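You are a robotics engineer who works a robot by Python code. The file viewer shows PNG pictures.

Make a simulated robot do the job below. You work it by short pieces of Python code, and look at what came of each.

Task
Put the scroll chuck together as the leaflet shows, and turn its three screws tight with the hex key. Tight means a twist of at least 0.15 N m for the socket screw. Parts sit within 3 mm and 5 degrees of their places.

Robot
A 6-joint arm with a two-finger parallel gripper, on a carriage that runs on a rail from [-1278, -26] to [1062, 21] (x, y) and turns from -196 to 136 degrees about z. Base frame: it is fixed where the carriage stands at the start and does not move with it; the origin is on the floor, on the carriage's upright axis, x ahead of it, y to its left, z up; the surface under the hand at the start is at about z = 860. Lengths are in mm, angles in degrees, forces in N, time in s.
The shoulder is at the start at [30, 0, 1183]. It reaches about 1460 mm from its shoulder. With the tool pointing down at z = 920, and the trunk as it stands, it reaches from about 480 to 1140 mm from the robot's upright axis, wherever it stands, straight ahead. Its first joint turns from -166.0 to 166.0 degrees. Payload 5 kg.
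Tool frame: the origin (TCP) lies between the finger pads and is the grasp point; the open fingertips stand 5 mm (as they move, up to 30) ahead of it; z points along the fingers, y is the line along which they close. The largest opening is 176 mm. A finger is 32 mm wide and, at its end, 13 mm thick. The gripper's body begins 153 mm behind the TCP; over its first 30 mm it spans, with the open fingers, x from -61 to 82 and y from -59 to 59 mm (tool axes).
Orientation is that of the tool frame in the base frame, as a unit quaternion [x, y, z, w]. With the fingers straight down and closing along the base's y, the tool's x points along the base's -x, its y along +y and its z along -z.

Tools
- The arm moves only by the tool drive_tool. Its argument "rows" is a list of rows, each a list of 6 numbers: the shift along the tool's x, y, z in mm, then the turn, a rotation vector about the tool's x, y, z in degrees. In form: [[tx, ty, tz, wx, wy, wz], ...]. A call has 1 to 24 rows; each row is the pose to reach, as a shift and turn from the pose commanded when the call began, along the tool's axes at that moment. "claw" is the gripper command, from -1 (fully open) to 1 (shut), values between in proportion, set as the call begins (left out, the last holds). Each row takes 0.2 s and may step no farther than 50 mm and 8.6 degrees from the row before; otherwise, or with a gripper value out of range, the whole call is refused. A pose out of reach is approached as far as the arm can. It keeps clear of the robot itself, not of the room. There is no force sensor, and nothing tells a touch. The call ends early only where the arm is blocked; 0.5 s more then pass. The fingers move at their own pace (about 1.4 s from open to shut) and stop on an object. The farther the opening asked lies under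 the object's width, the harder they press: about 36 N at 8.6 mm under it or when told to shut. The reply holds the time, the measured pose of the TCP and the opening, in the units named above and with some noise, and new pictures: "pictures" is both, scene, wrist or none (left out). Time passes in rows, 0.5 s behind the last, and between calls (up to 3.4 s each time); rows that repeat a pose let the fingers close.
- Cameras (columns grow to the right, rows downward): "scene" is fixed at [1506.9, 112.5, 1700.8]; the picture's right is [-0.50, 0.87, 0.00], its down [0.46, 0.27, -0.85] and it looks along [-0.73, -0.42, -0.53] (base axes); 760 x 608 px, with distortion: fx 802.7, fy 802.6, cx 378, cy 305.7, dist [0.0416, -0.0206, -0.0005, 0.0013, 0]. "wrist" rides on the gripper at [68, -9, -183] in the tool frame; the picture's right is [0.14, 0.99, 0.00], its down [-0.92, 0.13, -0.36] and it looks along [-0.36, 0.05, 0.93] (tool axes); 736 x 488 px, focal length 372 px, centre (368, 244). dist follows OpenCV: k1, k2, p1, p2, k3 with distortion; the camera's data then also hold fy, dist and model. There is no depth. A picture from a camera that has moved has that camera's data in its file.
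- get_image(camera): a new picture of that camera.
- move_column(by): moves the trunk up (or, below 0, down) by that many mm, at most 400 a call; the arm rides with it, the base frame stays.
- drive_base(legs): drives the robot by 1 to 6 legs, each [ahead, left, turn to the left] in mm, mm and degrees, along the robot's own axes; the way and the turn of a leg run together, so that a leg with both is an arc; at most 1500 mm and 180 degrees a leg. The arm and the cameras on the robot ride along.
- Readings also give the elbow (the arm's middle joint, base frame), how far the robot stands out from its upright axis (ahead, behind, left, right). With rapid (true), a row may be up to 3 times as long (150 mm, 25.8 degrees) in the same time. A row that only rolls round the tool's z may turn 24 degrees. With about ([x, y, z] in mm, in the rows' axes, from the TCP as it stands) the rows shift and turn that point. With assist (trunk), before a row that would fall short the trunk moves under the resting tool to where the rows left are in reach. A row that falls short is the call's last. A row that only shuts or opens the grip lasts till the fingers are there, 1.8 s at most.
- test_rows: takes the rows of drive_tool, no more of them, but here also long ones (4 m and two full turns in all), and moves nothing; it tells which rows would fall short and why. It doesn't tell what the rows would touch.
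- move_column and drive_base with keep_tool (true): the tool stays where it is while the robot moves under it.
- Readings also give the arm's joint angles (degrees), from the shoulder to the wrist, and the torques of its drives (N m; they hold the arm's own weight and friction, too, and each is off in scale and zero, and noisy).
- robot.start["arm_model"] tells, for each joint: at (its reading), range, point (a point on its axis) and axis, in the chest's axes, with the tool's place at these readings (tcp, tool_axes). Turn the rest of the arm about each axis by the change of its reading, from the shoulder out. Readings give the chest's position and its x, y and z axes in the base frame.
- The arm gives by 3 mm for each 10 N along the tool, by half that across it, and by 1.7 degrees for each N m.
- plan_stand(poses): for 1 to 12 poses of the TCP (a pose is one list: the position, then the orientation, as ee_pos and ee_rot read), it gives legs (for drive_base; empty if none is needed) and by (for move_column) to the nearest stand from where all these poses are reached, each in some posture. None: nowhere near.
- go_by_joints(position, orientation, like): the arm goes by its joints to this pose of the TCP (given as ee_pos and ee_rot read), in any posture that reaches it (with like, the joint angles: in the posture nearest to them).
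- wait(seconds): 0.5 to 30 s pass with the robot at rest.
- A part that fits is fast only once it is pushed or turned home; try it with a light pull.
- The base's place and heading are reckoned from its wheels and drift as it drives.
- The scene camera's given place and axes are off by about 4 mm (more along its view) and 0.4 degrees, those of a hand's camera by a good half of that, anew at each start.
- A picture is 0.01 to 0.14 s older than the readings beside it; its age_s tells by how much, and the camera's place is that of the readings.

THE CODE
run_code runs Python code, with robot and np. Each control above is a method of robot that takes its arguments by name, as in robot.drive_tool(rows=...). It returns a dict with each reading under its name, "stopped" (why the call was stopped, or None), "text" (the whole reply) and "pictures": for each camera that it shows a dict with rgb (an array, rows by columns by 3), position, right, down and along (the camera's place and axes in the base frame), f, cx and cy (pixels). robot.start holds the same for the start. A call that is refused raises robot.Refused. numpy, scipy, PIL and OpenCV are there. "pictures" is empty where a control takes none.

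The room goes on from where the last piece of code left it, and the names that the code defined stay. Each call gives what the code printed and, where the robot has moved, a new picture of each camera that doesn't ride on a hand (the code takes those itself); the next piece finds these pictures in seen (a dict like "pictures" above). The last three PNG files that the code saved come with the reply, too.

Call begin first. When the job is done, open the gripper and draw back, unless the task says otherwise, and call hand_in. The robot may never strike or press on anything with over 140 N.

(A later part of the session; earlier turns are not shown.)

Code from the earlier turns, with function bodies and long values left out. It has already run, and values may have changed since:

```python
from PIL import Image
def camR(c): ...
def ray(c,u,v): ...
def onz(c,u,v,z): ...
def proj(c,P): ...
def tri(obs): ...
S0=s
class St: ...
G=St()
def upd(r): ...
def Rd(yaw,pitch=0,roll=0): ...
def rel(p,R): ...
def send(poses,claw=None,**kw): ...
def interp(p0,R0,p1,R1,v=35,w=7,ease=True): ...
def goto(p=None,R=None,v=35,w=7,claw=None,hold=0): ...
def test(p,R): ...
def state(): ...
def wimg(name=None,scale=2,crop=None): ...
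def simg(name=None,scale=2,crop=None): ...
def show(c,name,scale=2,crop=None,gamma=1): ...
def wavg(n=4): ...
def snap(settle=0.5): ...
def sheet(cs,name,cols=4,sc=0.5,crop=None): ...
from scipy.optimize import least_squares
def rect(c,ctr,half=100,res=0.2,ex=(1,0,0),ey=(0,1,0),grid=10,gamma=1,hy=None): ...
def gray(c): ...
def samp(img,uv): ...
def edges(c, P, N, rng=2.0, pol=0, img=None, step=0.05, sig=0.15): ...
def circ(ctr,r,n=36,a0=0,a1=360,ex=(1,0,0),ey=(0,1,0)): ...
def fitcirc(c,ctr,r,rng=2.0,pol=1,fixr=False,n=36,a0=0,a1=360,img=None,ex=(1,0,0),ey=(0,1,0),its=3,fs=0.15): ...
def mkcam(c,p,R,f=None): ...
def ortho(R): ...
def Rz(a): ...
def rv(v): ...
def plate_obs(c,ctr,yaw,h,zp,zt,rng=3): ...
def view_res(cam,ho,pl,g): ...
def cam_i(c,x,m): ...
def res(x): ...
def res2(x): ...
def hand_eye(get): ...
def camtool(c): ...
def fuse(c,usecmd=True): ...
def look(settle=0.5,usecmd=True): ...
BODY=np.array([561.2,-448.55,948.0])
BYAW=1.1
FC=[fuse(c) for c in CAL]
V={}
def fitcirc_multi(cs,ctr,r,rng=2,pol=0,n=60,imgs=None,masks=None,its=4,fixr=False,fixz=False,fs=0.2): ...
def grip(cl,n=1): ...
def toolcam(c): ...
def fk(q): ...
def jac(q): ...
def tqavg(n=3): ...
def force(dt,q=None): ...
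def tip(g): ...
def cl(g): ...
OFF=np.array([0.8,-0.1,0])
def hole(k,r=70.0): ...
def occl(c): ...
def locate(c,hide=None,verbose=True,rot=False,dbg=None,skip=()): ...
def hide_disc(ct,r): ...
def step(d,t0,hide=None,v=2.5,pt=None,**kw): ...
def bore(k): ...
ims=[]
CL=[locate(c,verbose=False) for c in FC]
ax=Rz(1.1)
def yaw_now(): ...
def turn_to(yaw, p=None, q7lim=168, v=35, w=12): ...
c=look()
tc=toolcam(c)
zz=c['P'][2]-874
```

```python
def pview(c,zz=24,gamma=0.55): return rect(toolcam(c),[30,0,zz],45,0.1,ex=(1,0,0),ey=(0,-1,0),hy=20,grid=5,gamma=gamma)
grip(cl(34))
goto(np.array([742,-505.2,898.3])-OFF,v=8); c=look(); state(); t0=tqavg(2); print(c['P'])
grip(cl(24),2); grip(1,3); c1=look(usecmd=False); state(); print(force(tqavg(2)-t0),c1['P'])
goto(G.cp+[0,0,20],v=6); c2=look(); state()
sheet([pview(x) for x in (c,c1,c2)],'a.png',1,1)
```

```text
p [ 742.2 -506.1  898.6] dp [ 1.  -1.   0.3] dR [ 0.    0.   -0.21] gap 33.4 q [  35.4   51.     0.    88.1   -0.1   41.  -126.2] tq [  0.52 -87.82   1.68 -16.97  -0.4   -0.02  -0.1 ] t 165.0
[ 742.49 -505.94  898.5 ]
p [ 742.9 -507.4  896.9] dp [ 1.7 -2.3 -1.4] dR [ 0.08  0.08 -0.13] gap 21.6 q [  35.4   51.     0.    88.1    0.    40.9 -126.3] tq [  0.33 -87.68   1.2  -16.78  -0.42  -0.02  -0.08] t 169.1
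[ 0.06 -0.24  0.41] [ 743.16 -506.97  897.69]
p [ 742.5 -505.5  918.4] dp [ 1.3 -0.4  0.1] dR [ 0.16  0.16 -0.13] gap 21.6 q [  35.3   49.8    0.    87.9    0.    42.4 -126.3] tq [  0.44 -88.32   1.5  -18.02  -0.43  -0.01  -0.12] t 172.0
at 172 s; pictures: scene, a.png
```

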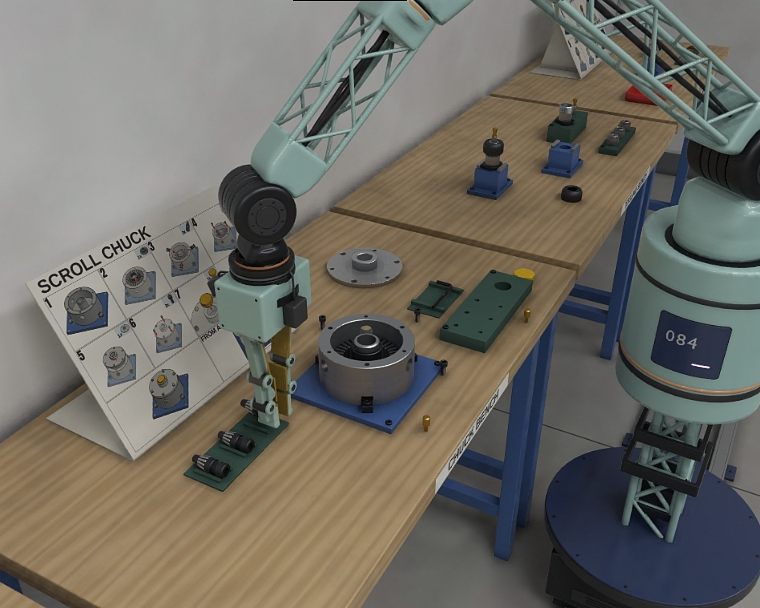

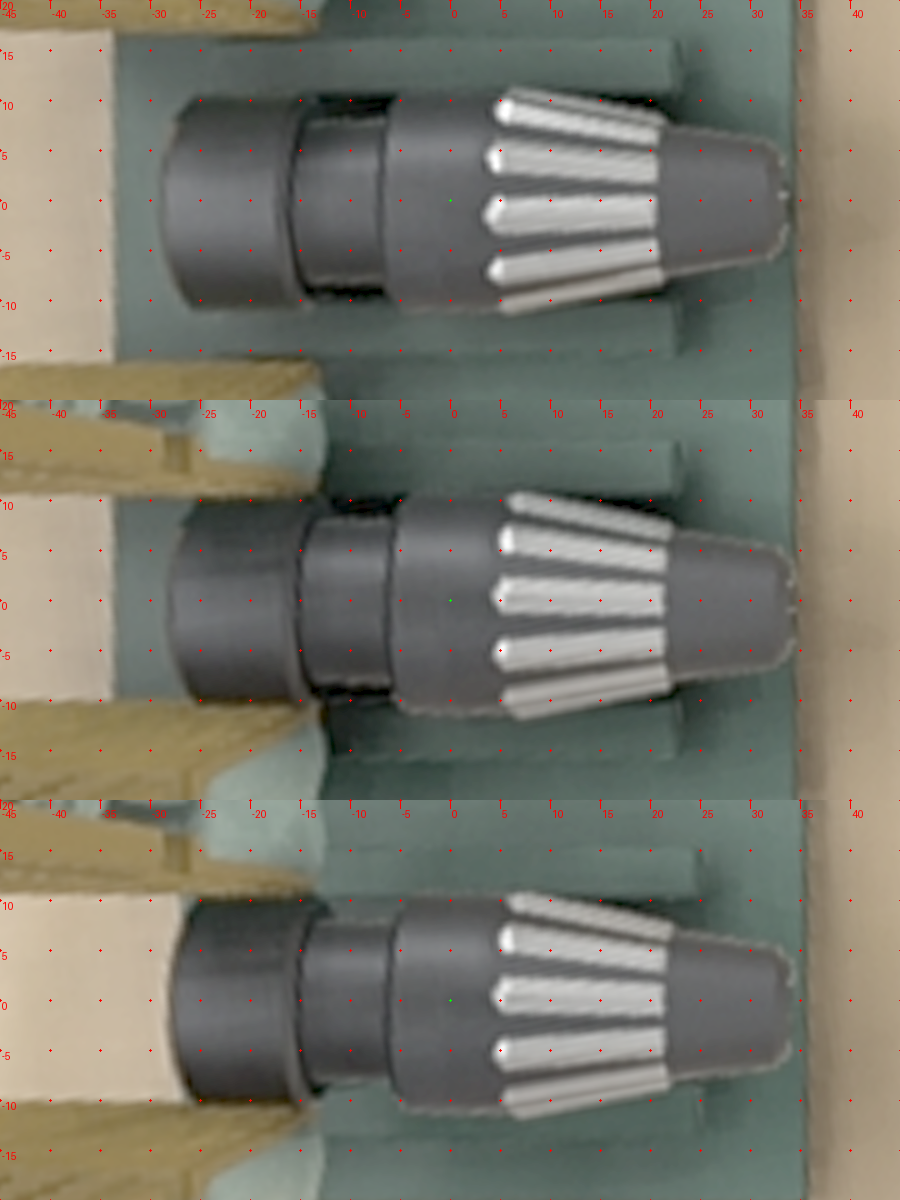

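```python
def refine_scene(c):
    x=np.zeros(3); R0=camR(c); R0=ortho(R0); cam=mkcam(c,c['position'],R0)
    hp={0:(367.0,364.3),1:(404.2,351.0),2:(402.2,327.0),3:(366,316.2),4:(330.5,327.8),5:(329.3,352.0)}
    for it in range(3):
        f=lambda x: np.concatenate([proj(mkcam(c,c['position'],R0@rv(x)),hole(k))[0]-hp[k] for k in range(6)]+[x*0.5])
        o=least_squares(f,x); x=o.x; cam=mkcam(c,c['position'],R0@rv(x))
        hp={k:proj(cam,fitcirc(cam,hole(k),4 if k%2==0 else 3.2,3,1,fixr=True)[0])[0] for k in range(6)}
    print(x,o.fun); return cam
SCAM=refine_scene(S0)
def slook(n=3):
    a=np.mean([simg()['rgb'].astype(float) for i in range(n)],0).round().astype(np.uint8)
    d=dict(SCAM); d.pop('g',None); d['rgb']=a; return d
def bpos(k,r,z,t_=0):
    n,t=bore(k); return np.array([BODY[0],BODY[1],z])+n*r+t*t_
goto(G.cp+[0,0,50],v=20); turn_to(151.1,bpos(5,175,975)); goto(bpos(5,150,948.3)-OFF,v=12); c=look(); state()
cam=locate(c,dbg='b.png')
def report(k,cam,pts):
    n,t=bore(k)
    for nm,p in pts.items():
        d=cam['P']+cam['R']@np.array(p)-BODY; print(nm,'r %.2f t %.2f z %.2f'%(d@n,d@t,d[2]+BODY[2]),end=' | ')
    print()
PP=dict(end=[5,0.0,24.3],nose=[64.2,0.7,24.3])
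report(5,cam,PP)
s_=slook(); n,t=bore(5)
Image.fromarray(rect(s_,bpos(5,110,924),50,0.1,ex=n,ey=(0,0,1),hy=30,grid=5,gamma=0.6)).save('a.png')
```

```text
[ 0.14  0.19 -0.05] [ 0.   -0.13 -0.04 -0.01 -0.29  0.04  0.    0.12  0.2   0.05  0.12 -0.08  0.07  0.1  -0.02]
p [ 692.  -521.1  948.3] dp [ 0.28 -0.16  0.  ] dR [-0.3  0.2  0.3] gap 21.6 q [38.1 45.9  0.  92.6 -0.4 41.5 -9. ] tq [  0.59 -84.56   1.39 -17.14  -0.35  -0.01  -0.19] t 178.8
locate shift [ 0.24 -0.16 -0.75 -0.   -0.   -0.  ] n 91 med 0.13 P [ 692.73 -521.17  947.46] P-cmd [ 1.01 -0.23 -0.84]
end r 145.22 t -0.16 z 923.17 | nose r 86.02 t 0.33 z 923.24 |
at 179 s; pictures: scene, b.png, a.png
```

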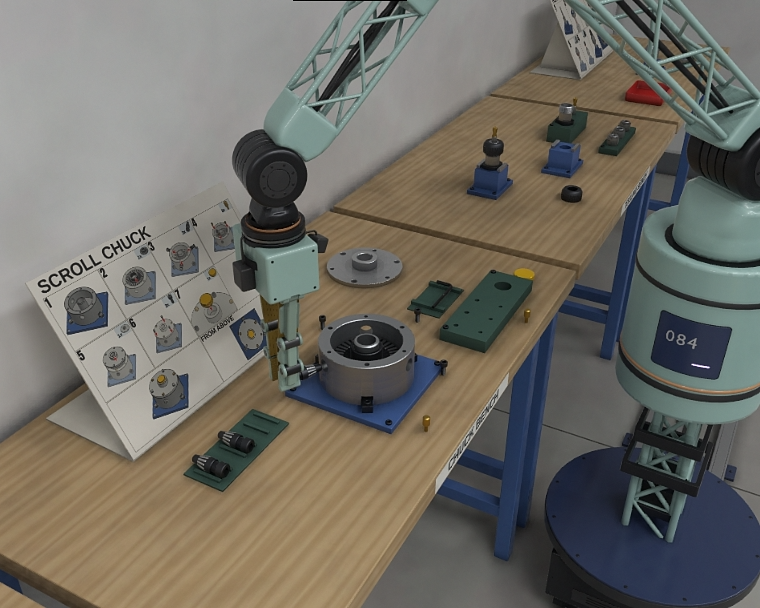

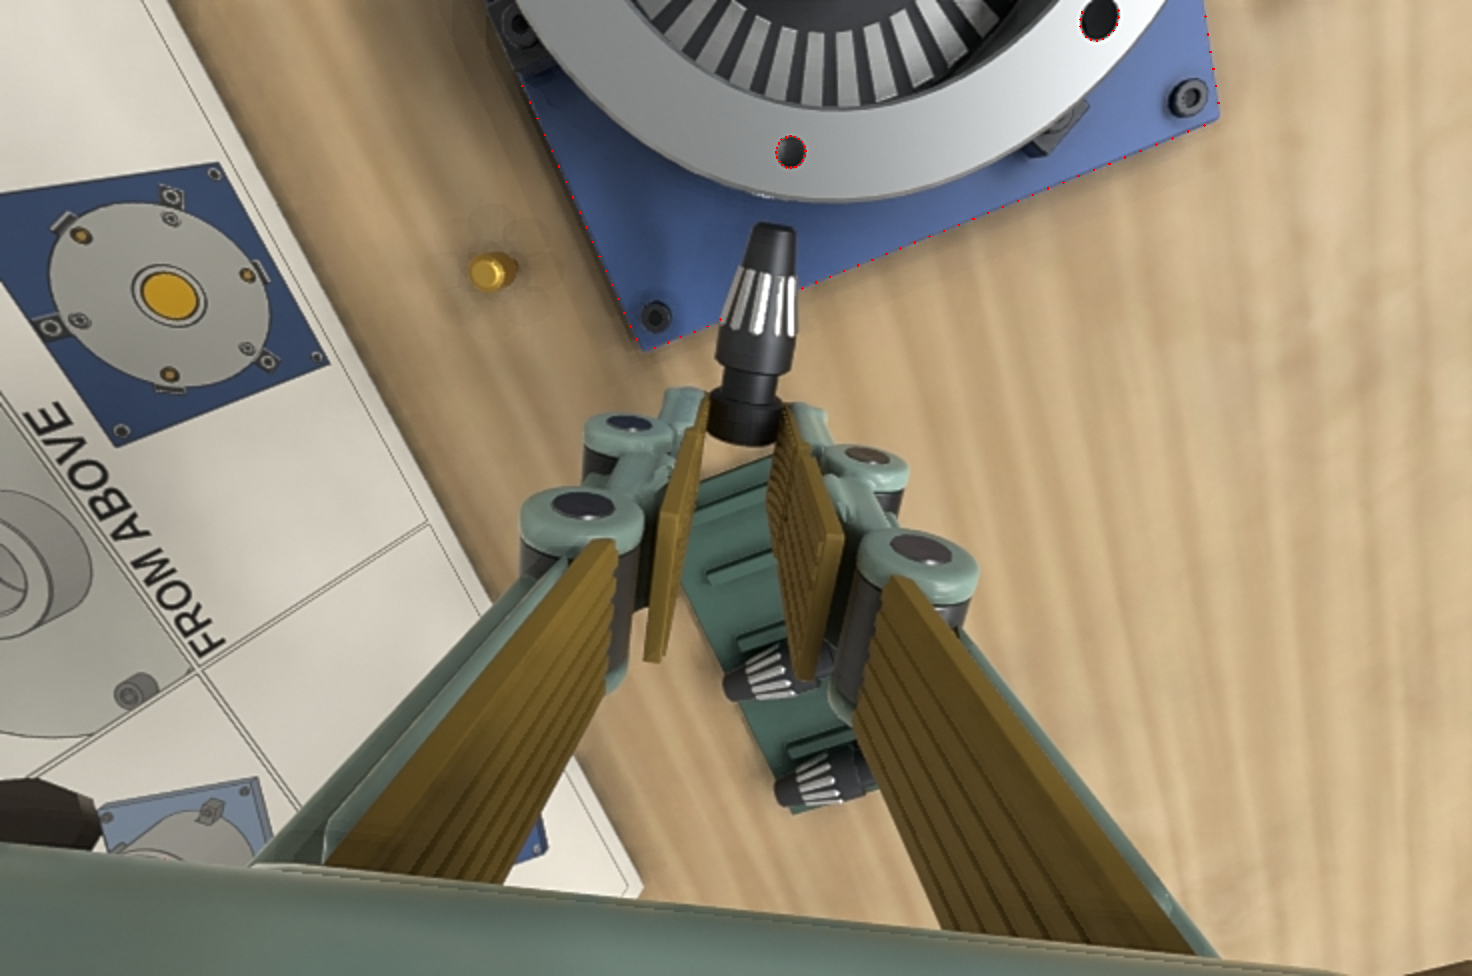

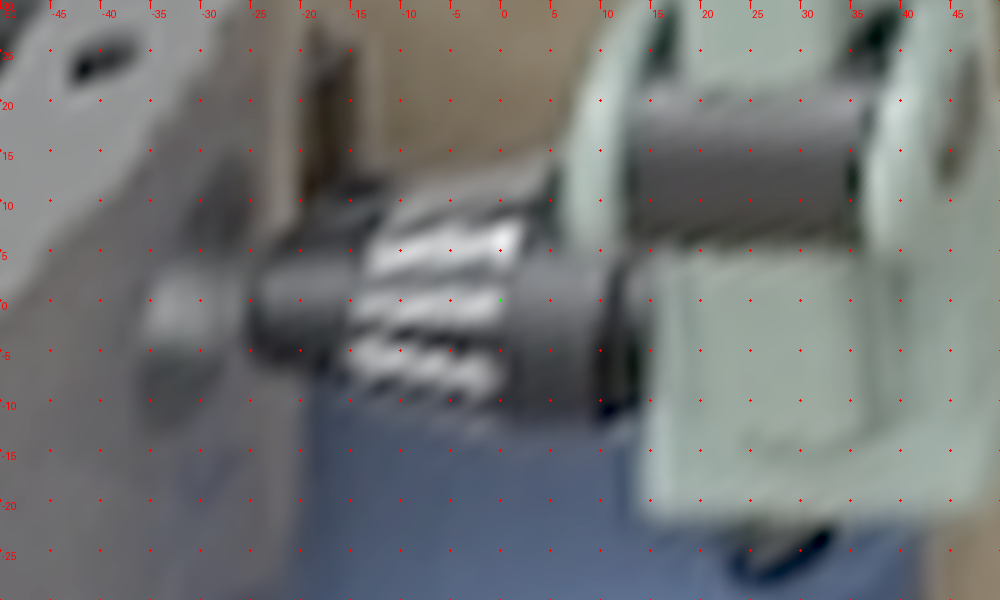

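```python
def pin_insert(k,PP,rend=97.0):
    n,t=bore(k); t0=tqavg(2)
    for i in range(30):
        r=(G.cp+OFF-BODY)@n
        if r<=rend+0.05: break
        d=min(r-rend,10 if r>135 else 4 if r>108 else 3)
        goto(G.cp-n*d,v=2.5); F=force(tqavg(1)-t0); c=look(0,False); cam=locate(c,verbose=False); G.cam=cam
        print('rc %.1f Fn %.1f Ft %.1f Fz %.1f gap %.1f'%(r-d,F@n,F@t,F[2],G.gap),end='  '); report(k,cam,PP)
        if F@n>10: print('resist'); return False
    return True
goto(G.cp+[0,0,0.4]); pin_insert(5,PP)
show(G.cam,'a.png')
```

```text
rc 140.0 Fn -0.1 Ft -0.3 Fz 0.5 gap 21.6  end r 134.99 t 0.04 z 924.09 | nose r 75.79 t 0.53 z 924.10 | 
rc 130.0 Fn -0.0 Ft -0.2 Fz 2.3 gap 21.6  end r 124.48 t -0.44 z 924.73 | nose r 65.28 t 0.11 z 924.78 | 
rc 126.0 Fn -0.1 Ft -0.3 Fz 1.6 gap 21.6  end r 120.98 t -0.64 z 924.81 | nose r 61.78 t -0.06 z 924.81 | 
rc 122.0 Fn 0.4 Ft 0.4 Fz 0.1 gap 21.6  end r 117.30 t -1.32 z 925.20 | nose r 58.10 t -0.72 z 925.16 | 
rc 118.0 Fn 0.1 Ft -0.0 Fz 0.6 gap 21.6  end r 113.33 t -0.83 z 924.43 | nose r 54.13 t -0.31 z 924.51 | 
rc 114.0 Fn 0.4 Ft 0.6 Fz -0.5 gap 21.6  end r 108.54 t -0.36 z 923.91 | nose r 49.34 t 0.22 z 923.90 | 
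rc 110.0 Fn 0.8 Ft -0.5 Fz 1.0 gap 21.6  end r 105.26 t -0.04 z 923.82 | nose r 46.06 t 0.52 z 923.92 | 
rc 106.0 Fn 0.7 Ft 0.2 Fz 1.0 gap 21.6  end r 100.76 t -0.27 z 923.76 | nose r 41.56 t 0.30 z 923.88 | 
rc 103.0 Fn 0.2 Ft -0.9 Fz 2.2 gap 21.6  end r 98.23 t 0.21 z 923.72 | nose r 39.02 t 0.72 z 923.87 | 
rc 100.0 Fn 0.3 Ft -0.3 Fz 2.1 gap 21.6  end r 95.04 t 0.19 z 923.74 | nose r 35.84 t 0.73 z 923.89 | 
rc 97.0 Fn 0.3 Ft -0.5 Fz 3.0 gap 21.6  end r 92.42 t 0.13 z 923.70 | nose r 33.22 t 0.68 z 923.92 |
at 195 s; pictures: scene, a.png
```

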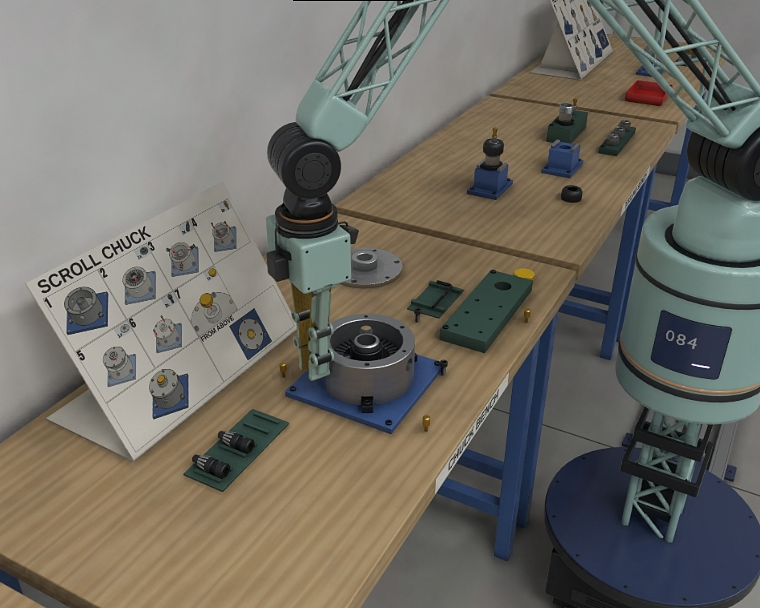

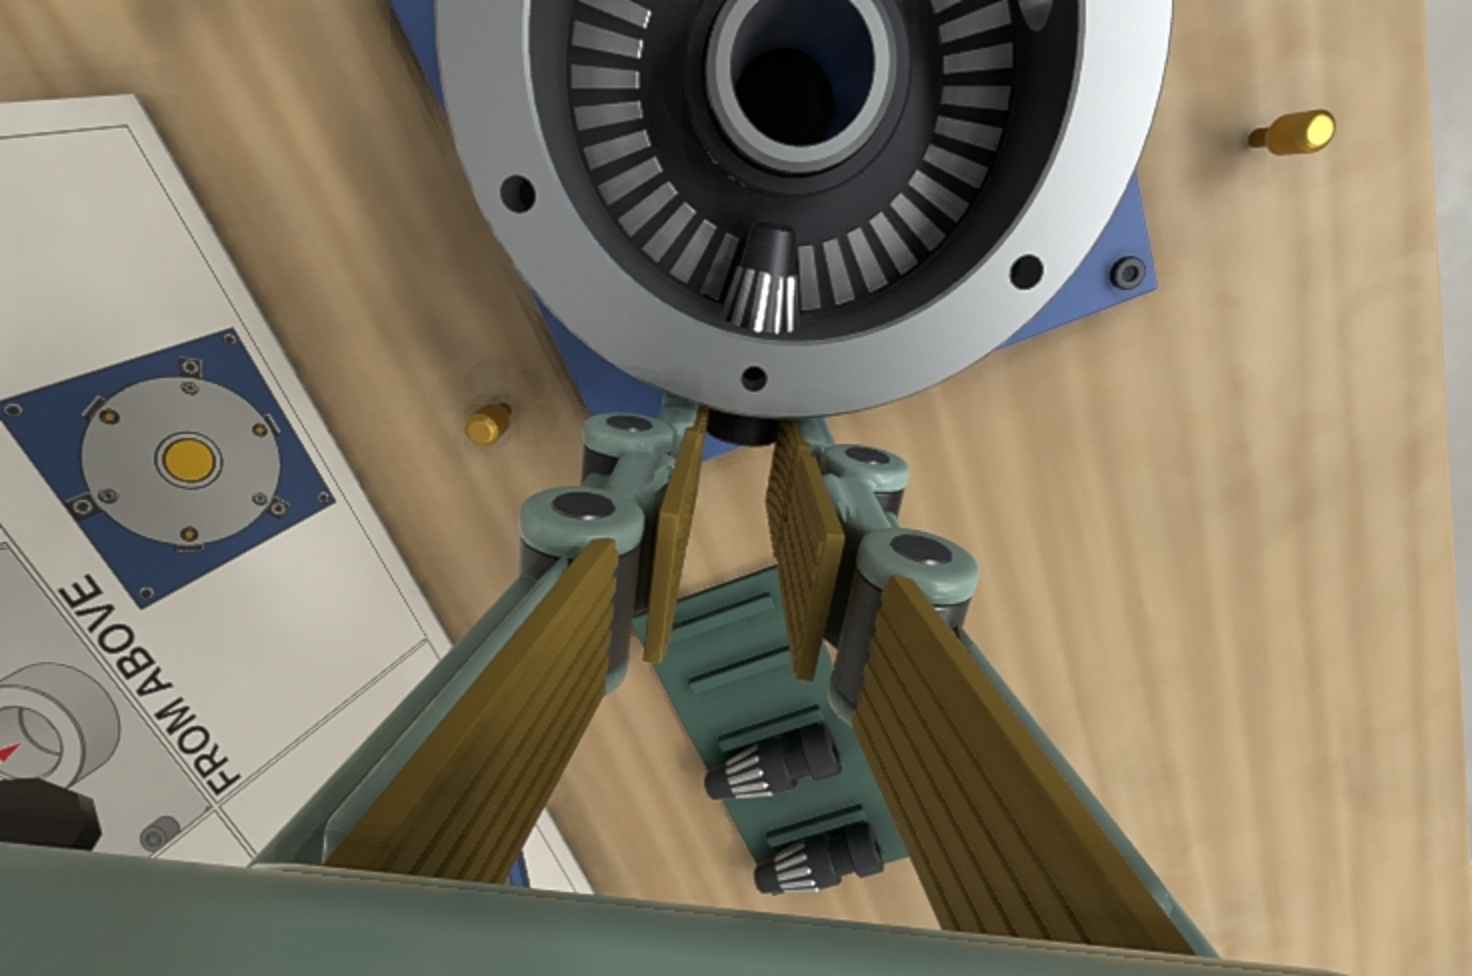

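```python
def bview(k,c,z=924,gamma=0.55):
    n,t=bore(k); return rect(c,bpos(k,60,z),45,0.1,ex=n,ey=t,hy=18,grid=5,gamma=gamma)
def pin_push(k,zc=944.0):
    n,t=bore(k); ims=[]
    grip(cl(32),2); c=look(); ims.append(bview(k,locate(c,verbose=False)))
    goto(bpos(k,116,948.5)-OFF,v=6); grip(1,2); goto(bpos(k,116,zc)-OFF,v=5); goto(bpos(k,111,zc)-OFF,v=3); t0=tqavg(2)
    for r in [108,106,104,102.5,101.5,100.5,99.5,98.5]:
        goto(bpos(k,r,zc)-OFF,v=1.5); F=force(tqavg(1)-t0); c=look(0,False); cam=locate(c,verbose=False); G.cam=cam
        print('rc %.1f Fn %.1f Ft %.1f Fz %.1f'%(r,F@n,F@t,F[2]),end='  '); report(k,cam,dict(edge=[16,0,20]))
        if F@n>6: break
    ims.append(bview(k,cam)); return ims
ims=pin_push(5); sheet(ims,'a.png',1,1); show(G.cam,'b.png')
```

```text
rc 108.0 Fn -0.1 Ft -0.3 Fz 0.3  edge r 93.17 t -0.50 z 924.77 | 
rc 106.0 Fn 0.1 Ft -0.3 Fz 1.5  edge r 90.53 t -0.44 z 924.65 | 
rc 104.0 Fn -0.3 Ft -0.4 Fz 1.4  edge r 88.34 t -0.29 z 924.71 | 
rc 102.5 Fn 0.0 Ft 0.0 Fz 0.6  edge r 86.96 t -0.61 z 923.61 | 
rc 101.5 Fn 0.1 Ft 0.1 Fz 1.1  edge r 86.08 t -0.08 z 923.64 | 
rc 100.5 Fn 0.2 Ft 0.1 Fz 1.2  edge r 85.65 t -0.89 z 923.64 | 
rc 99.5 Fn 3.1 Ft 0.4 Fz 1.7  edge r 85.51 t -1.02 z 923.58 | 
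rc 98.5 Fn 5.3 Ft 0.1 Fz 2.6  edge r 85.45 t -0.81 z 923.57 |
at 210 s; pictures: scene, a.png, b.png
```

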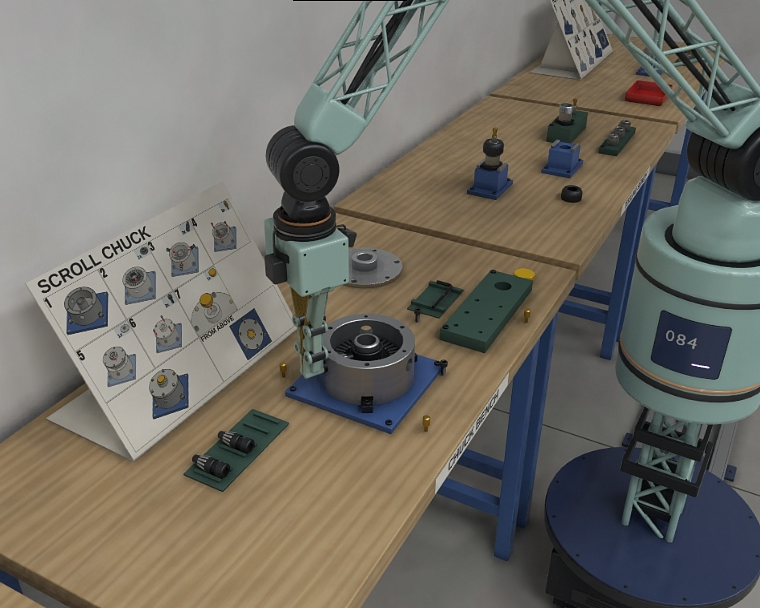

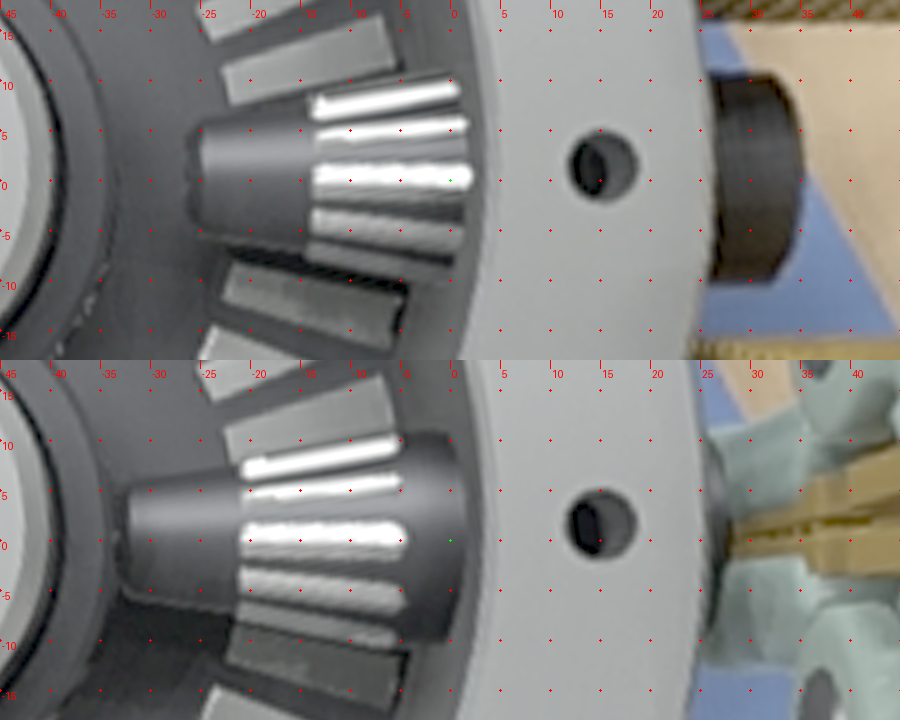

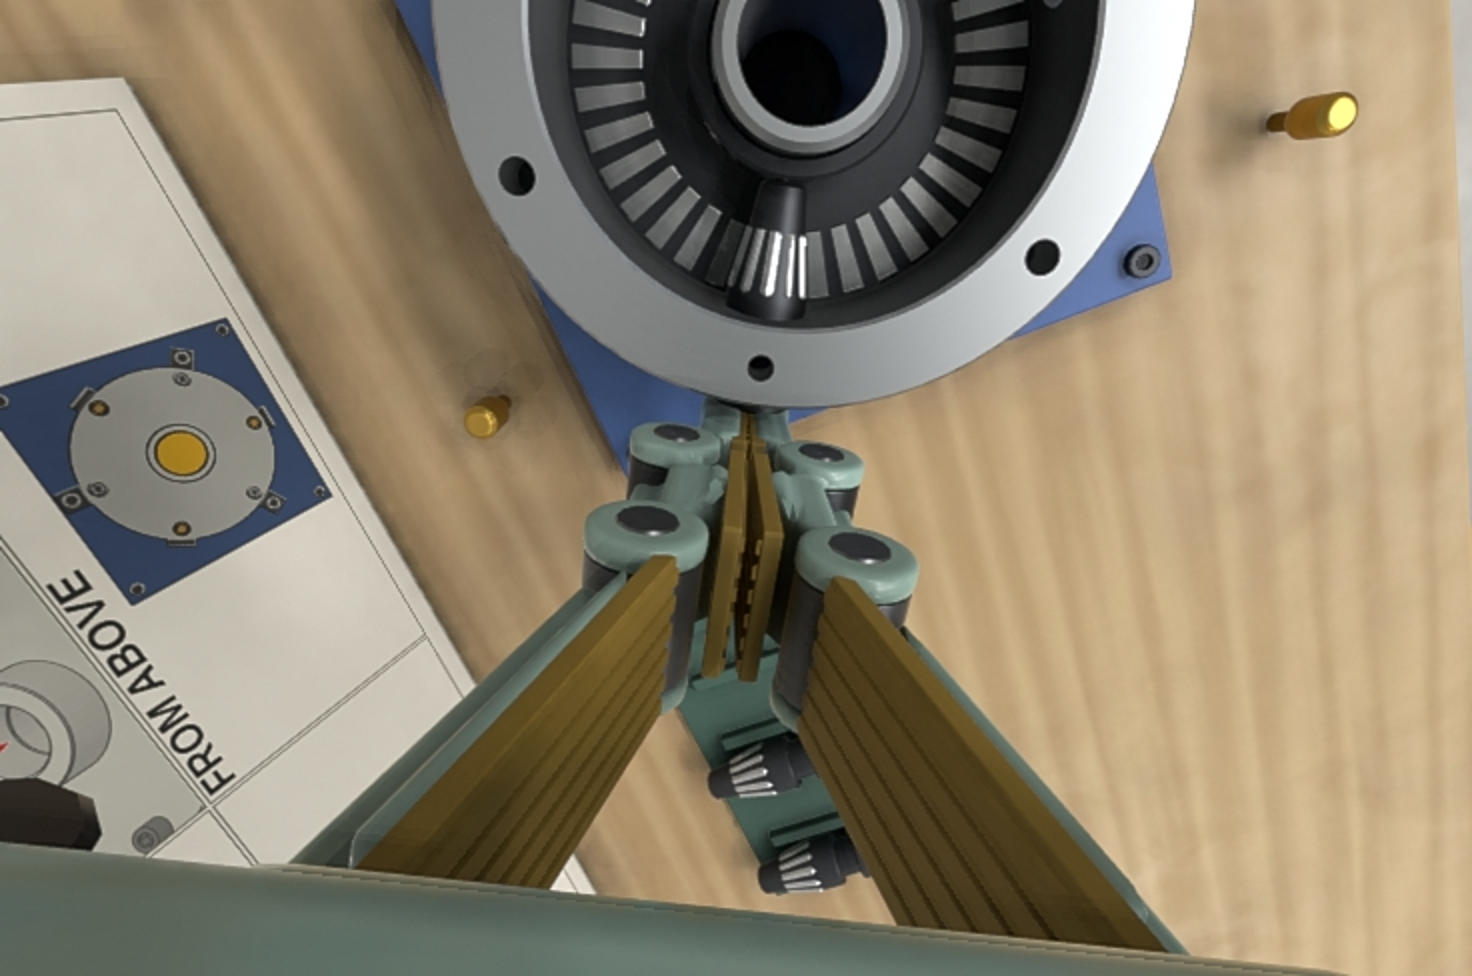

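```python
goto(bpos(5,116,944)-OFF,v=5); goto(bpos(5,125,1000),v=15)
def pin_pick(x,y):
    turn_to(271.1,[x-10,y,990]); grip(cl(34))
    goto(np.array([x,y,925])-OFF,v=20); goto(np.array([x,y,910])-OFF,v=8); c=look(); print(c['P']); return c
c=pin_pick(801.8,-504.0)
Image.fromarray(pview(c,c['P'][2]-874)).save('a.png')
```

```text
[ 801.43 -504.5   911.54]
at 220 s; pictures: scene, a.png
```

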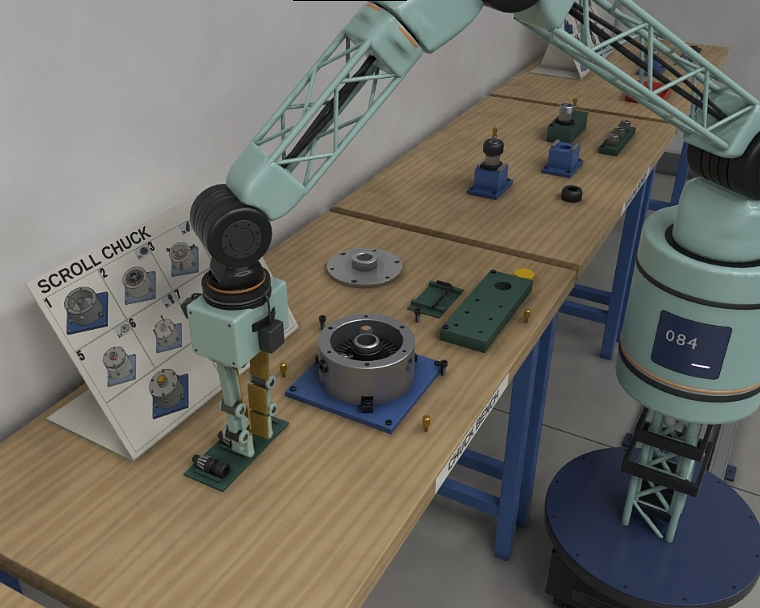

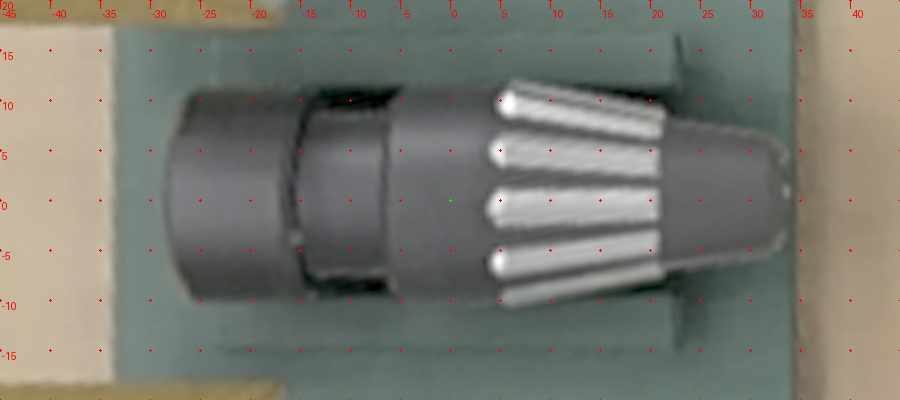

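```python
def pin_grab(dx=0):
    goto([G.cp[0]+dx,G.cp[1],898.0],v=6); c=look(); print(c['P'])
    grip(cl(24),2); grip(1,3); c1=look(usecmd=False); print(c1['P'],G.gap)
    goto(G.cp+[0,0,20],v=6); c2=look(); state(); return c,c2
a,b=pin_grab(0.4)
goto(G.cp+[0,0,90],v=20); turn_to(151.1,[620,-490,1020]); turn_to(31.1,bpos(3,155,1010)); goto(bpos(3,150,948.6)-OFF,v=12); c=look(); state()
cam=locate(c,dbg='b.png'); report(3,cam,PP)
sheet([pview(x) for x in (a,b,c)],'a.png',1,1)
```

```text
[ 801.47 -504.99  898.24]
[ 801.04 -505.48  898.26] 21.8
p [ 802.3 -503.8  917.7] dp [ 0.9  0.1 -0.3] dR [0.   0.   0.03] gap 21.8 q [  33.1   53.1    0.    79.7    0.    47.1 -124.2] tq [  0.2  -93.19   1.16 -19.11  -0.43  -0.06  -0.04] t 225.5
p [ 434.  -525.7  949.8] dp [2.04 0.23 1.2 ] dR [-0.06  0.22  0.33] gap 21.8 q [ 52.4  35.7   0.  118.2  -0.4  26.2  96.6] tq [  0.5  -67.38   1.22 -13.11  -0.42  -0.06  -0.11] t 237.4
locate shift [ 0.51  0.32 -0.15 -0.    0.    0.  ] n 86 med 0.2 P [ 433.94 -525.17  949.04] P-cmd [1.98 0.76 0.44]
end r 143.59 t -0.20 z 924.73 | nose r 84.39 t 0.20 z 924.63 |
at 237 s; pictures: scene, b.png, a.png
```

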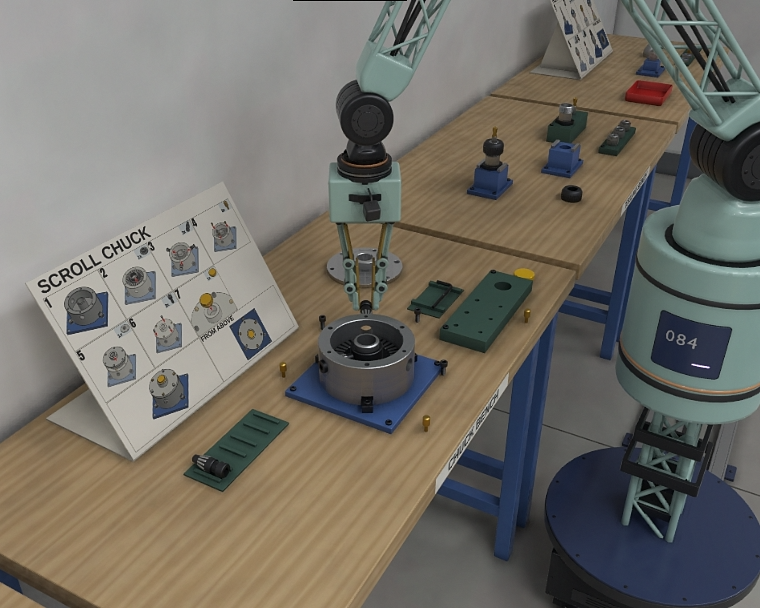

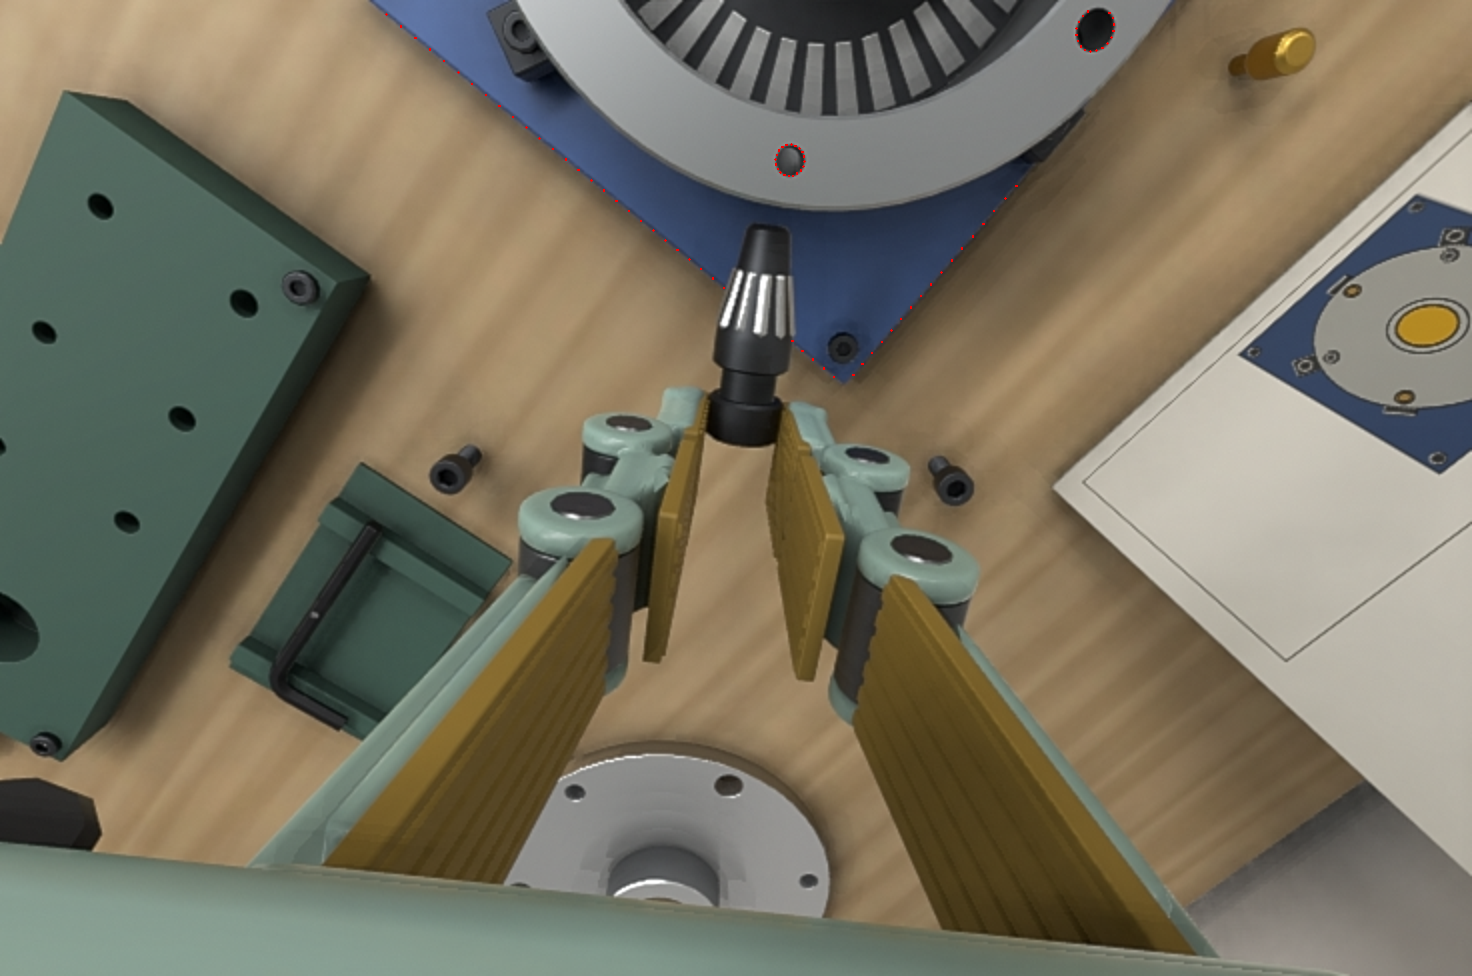

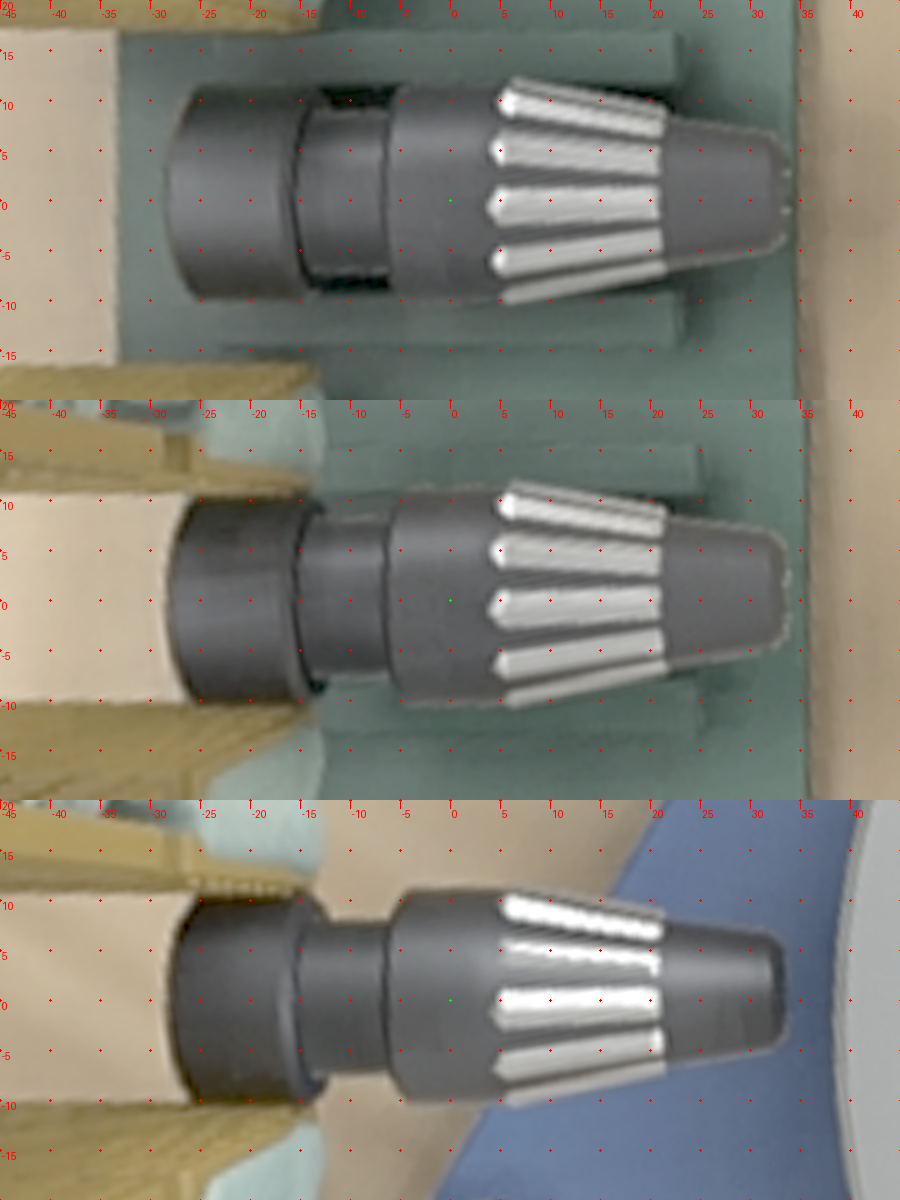

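```python
PP=dict(end=[4.6,-0.1,24.2],nose=[63.7,-1.1,24.2])
goto(bpos(3,148,948.3,0.2)-OFF,Rd(29.9)); c=look(); report(3,locate(c),PP)
ok=pin_insert(3,PP,97.5)
if ok:
    ims=pin_push(3); sheet(ims,'a.png',1,1)
show(G.cam,'b.png',1.5)
```

```text
locate shift [ 0.6   0.59  0.78  0.   -0.   -0.  ] n 87 med 0.11 P [ 435.85 -524.64  949.32] P-cmd [2.07 0.43 1.02]
end r 141.98 t 0.38 z 925.13 | nose r 82.87 t 0.67 z 925.26 | 
rc 138.0 Fn 0.4 Ft 0.0 Fz -0.9 gap 21.8  end r 132.49 t 0.64 z 924.50 | nose r 73.38 t 0.90 z 924.61 | 
rc 128.0 Fn -0.1 Ft 0.0 Fz -0.7 gap 21.8  end r 123.26 t -0.22 z 924.37 | nose r 64.15 t 0.11 z 924.56 | 
rc 124.0 Fn 0.0 Ft -0.1 Fz -1.5 gap 21.8  end r 118.74 t 0.01 z 923.61 | nose r 59.63 t 0.32 z 923.74 | 
rc 120.0 Fn 0.3 Ft -0.3 Fz 0.2 gap 21.8  end r 113.86 t -0.94 z 924.97 | nose r 54.75 t -0.64 z 925.10 | 
rc 116.0 Fn -0.2 Ft -0.2 Fz -1.6 gap 21.8  end r 110.49 t 0.18 z 924.37 | nose r 51.38 t 0.47 z 924.53 | 
rc 112.0 Fn 0.0 Ft 0.2 Fz -0.8 gap 21.8  end r 106.07 t -0.52 z 924.16 | nose r 46.96 t -0.22 z 924.29 | 
rc 108.0 Fn -0.2 Ft 0.0 Fz -1.3 gap 21.8  end r 102.00 t 0.15 z 924.14 | nose r 42.89 t 0.47 z 924.25 | 
rc 105.0 Fn -0.2 Ft -0.3 Fz -0.2 gap 21.8  end r 99.54 t 0.19 z 923.63 | nose r 40.43 t 0.51 z 923.84 | 
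rc 102.0 Fn 0.4 Ft -0.1 Fz -0.8 gap 21.8  end r 97.22 t 0.25 z 924.17 | nose r 38.11 t 0.51 z 924.36 | 
rc 99.0 Fn 0.4 Ft -0.8 Fz -2.6 gap 21.8  end r 93.85 t 0.01 z 924.39 | nose r 34.74 t 0.29 z 924.45 | 
rc 97.5 Fn 0.7 Ft -0.7 Fz -3.3 gap 21.8  end r 92.90 t -0.07 z 924.50 | nose r 33.79 t 0.16 z 924.61 | 
rc 108.0 Fn -0.2 Ft 0.1 Fz 0.2  edge r 92.62 t 0.11 z 924.16 | 
rc 106.0 Fn -0.2 Ft 0.2 Fz -0.5  edge r 90.25 t 0.55 z 923.10 | 
rc 104.0 Fn -0.2 Ft 0.1 Fz -0.6  edge r 87.90 t 0.69 z 924.20 | 
rc 102.5 Fn 0.2 Ft 0.2 Fz -0.3  edge r 86.55 t 0.71 z 925.10 | 
rc 101.5 Fn 1.8 Ft 0.1 Fz -1.0  edge r 86.09 t 0.72 z 924.20 | 
rc 100.5 Fn 4.6 Ft 0.7 Fz -1.1  edge r 85.33 t 0.47 z 924.18 | 
rc 99.5 Fn 7.7 Ft 2.1 Fz 0.4  edge r 85.33 t 0.29 z 924.42 |
at 268 s; pictures: scene, a.png, b.png
```

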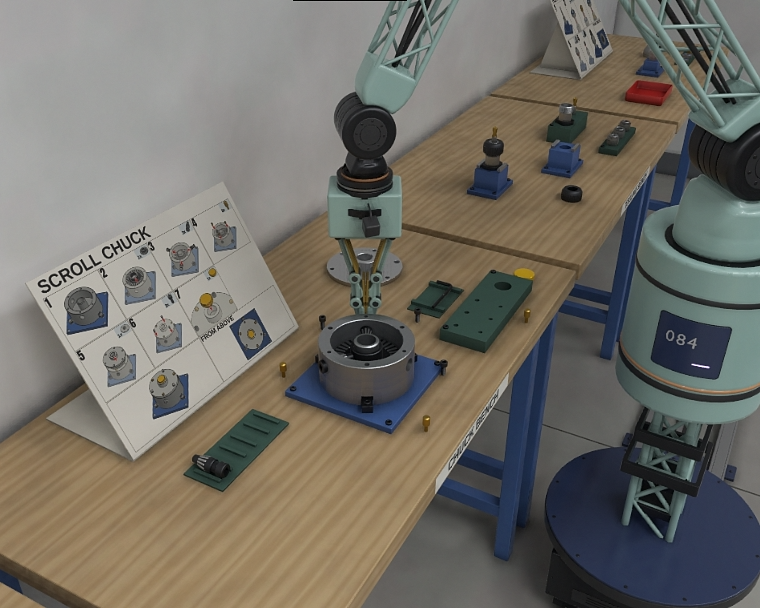

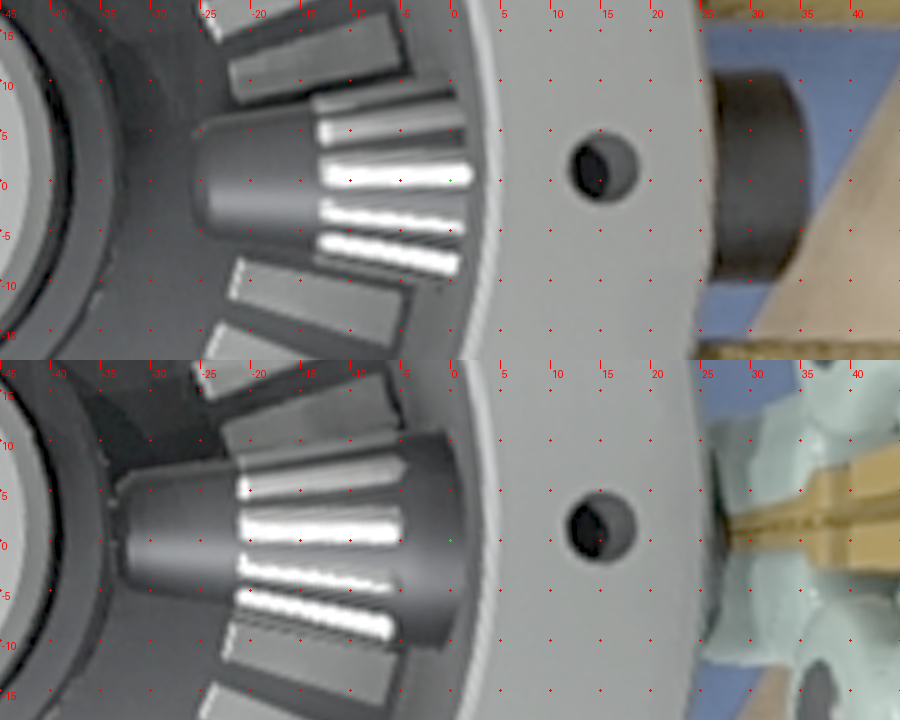

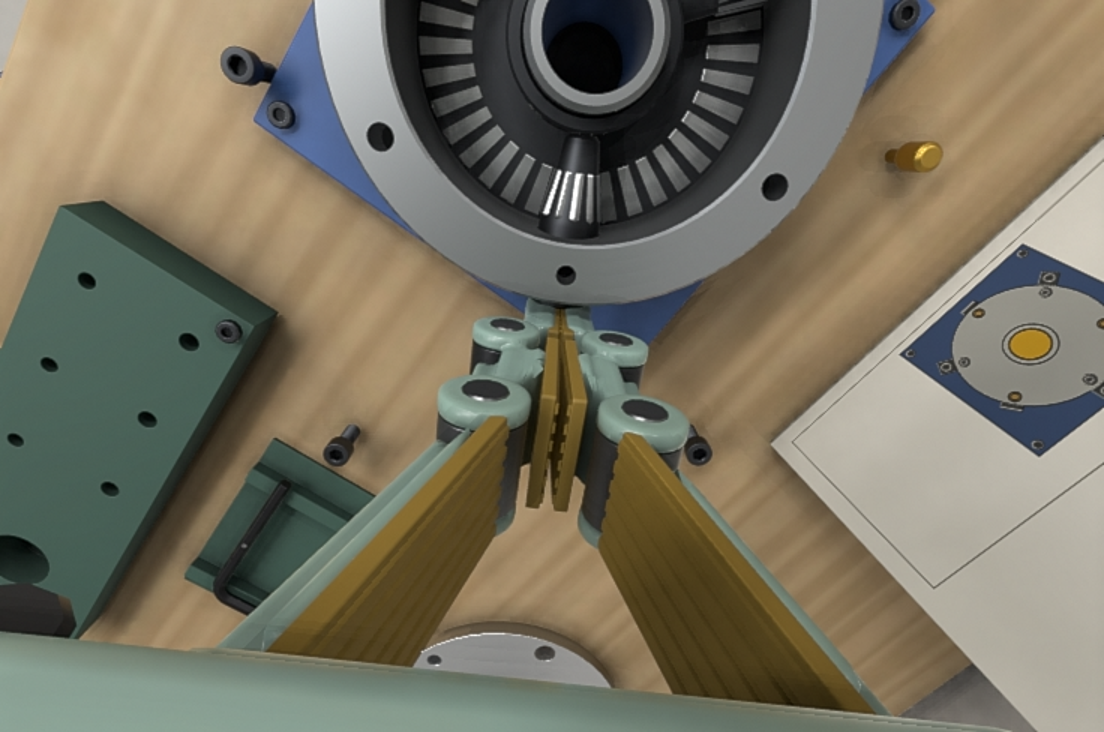

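```python
goto(bpos(3,116,944)-OFF,v=5); goto(bpos(3,125,1020),v=15)
turn_to(151.1,[650,-490,1020])
c=pin_pick(862.2,-502.7)
Image.fromarray(pview(c,c['P'][2]-874)).save('a.png')
```

```text
[ 862.35 -502.55  910.25]
at 283 s; pictures: scene, a.png
```

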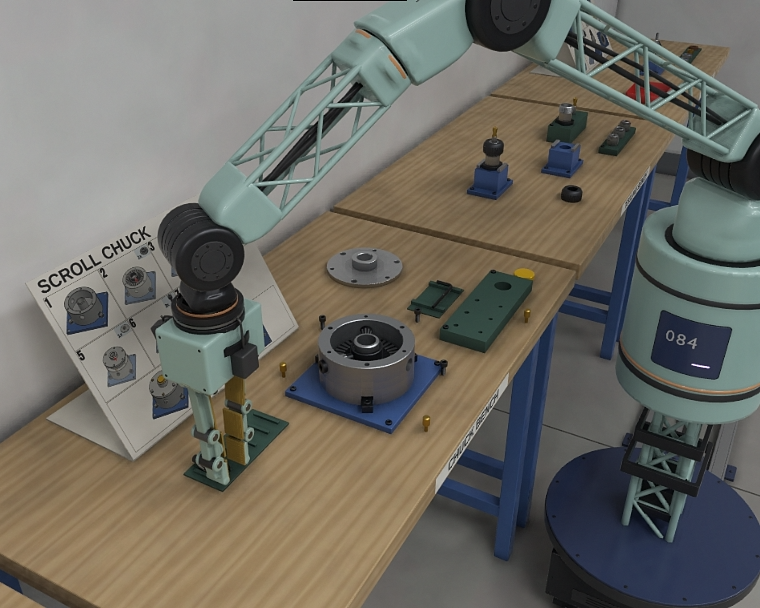

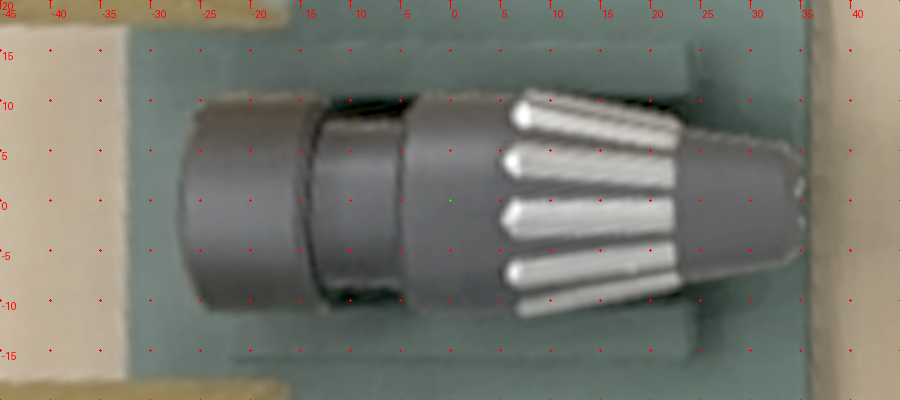

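```python
goto(G.cp+[0,-1.3,0])
a,b=pin_grab(-0.2)
goto(G.cp+[0,0,70],v=20); goto([720,-300,1000]); goto(bpos(1,152,1000)); goto(bpos(1,150,948.5)-OFF,v=12); c=look(); state()
cam=locate(c,dbg='b.png'); report(1,cam,PP)
sheet([pview(x) for x in (a,b,c)],'a.png',1,1)
```

```text
[ 862.7  -503.52  897.97]
[ 862.93 -503.33  897.96] 21.4
p [ 861.6 -505.   918. ] dp [ 0.4 -1.1  0. ] dR [ 0.   -0.16  0.03] gap 21.4 q [  31.3   57.     0.    70.1    0.1   52.8 -122.5] tq [  0.5  -98.22   1.23 -20.09  -0.38  -0.16  -0.08] t 289.0
p [ 559.2 -299.5  949.2] dp [ 1.68 -1.02  0.7 ] dR [-0.08 -0.08  0.03] gap 21.4 q [  29.6   33.     0.   125.3    0.1   21.6 -120.8] tq [  0.71 -62.31   1.42 -11.43  -0.35   0.03  -0.16] t 296.2
locate shift [-0.28 -0.29  0.16 -0.01  0.01 -0.01] n 92 med 0.22 P [ 558.48 -299.58  949.3 ] P-cmd [ 0.96 -1.1   0.8 ]
end r 144.42 t -0.30 z 925.09 | nose r 85.32 t -1.28 z 925.05 |
at 296 s; pictures: scene, b.png, a.png
```

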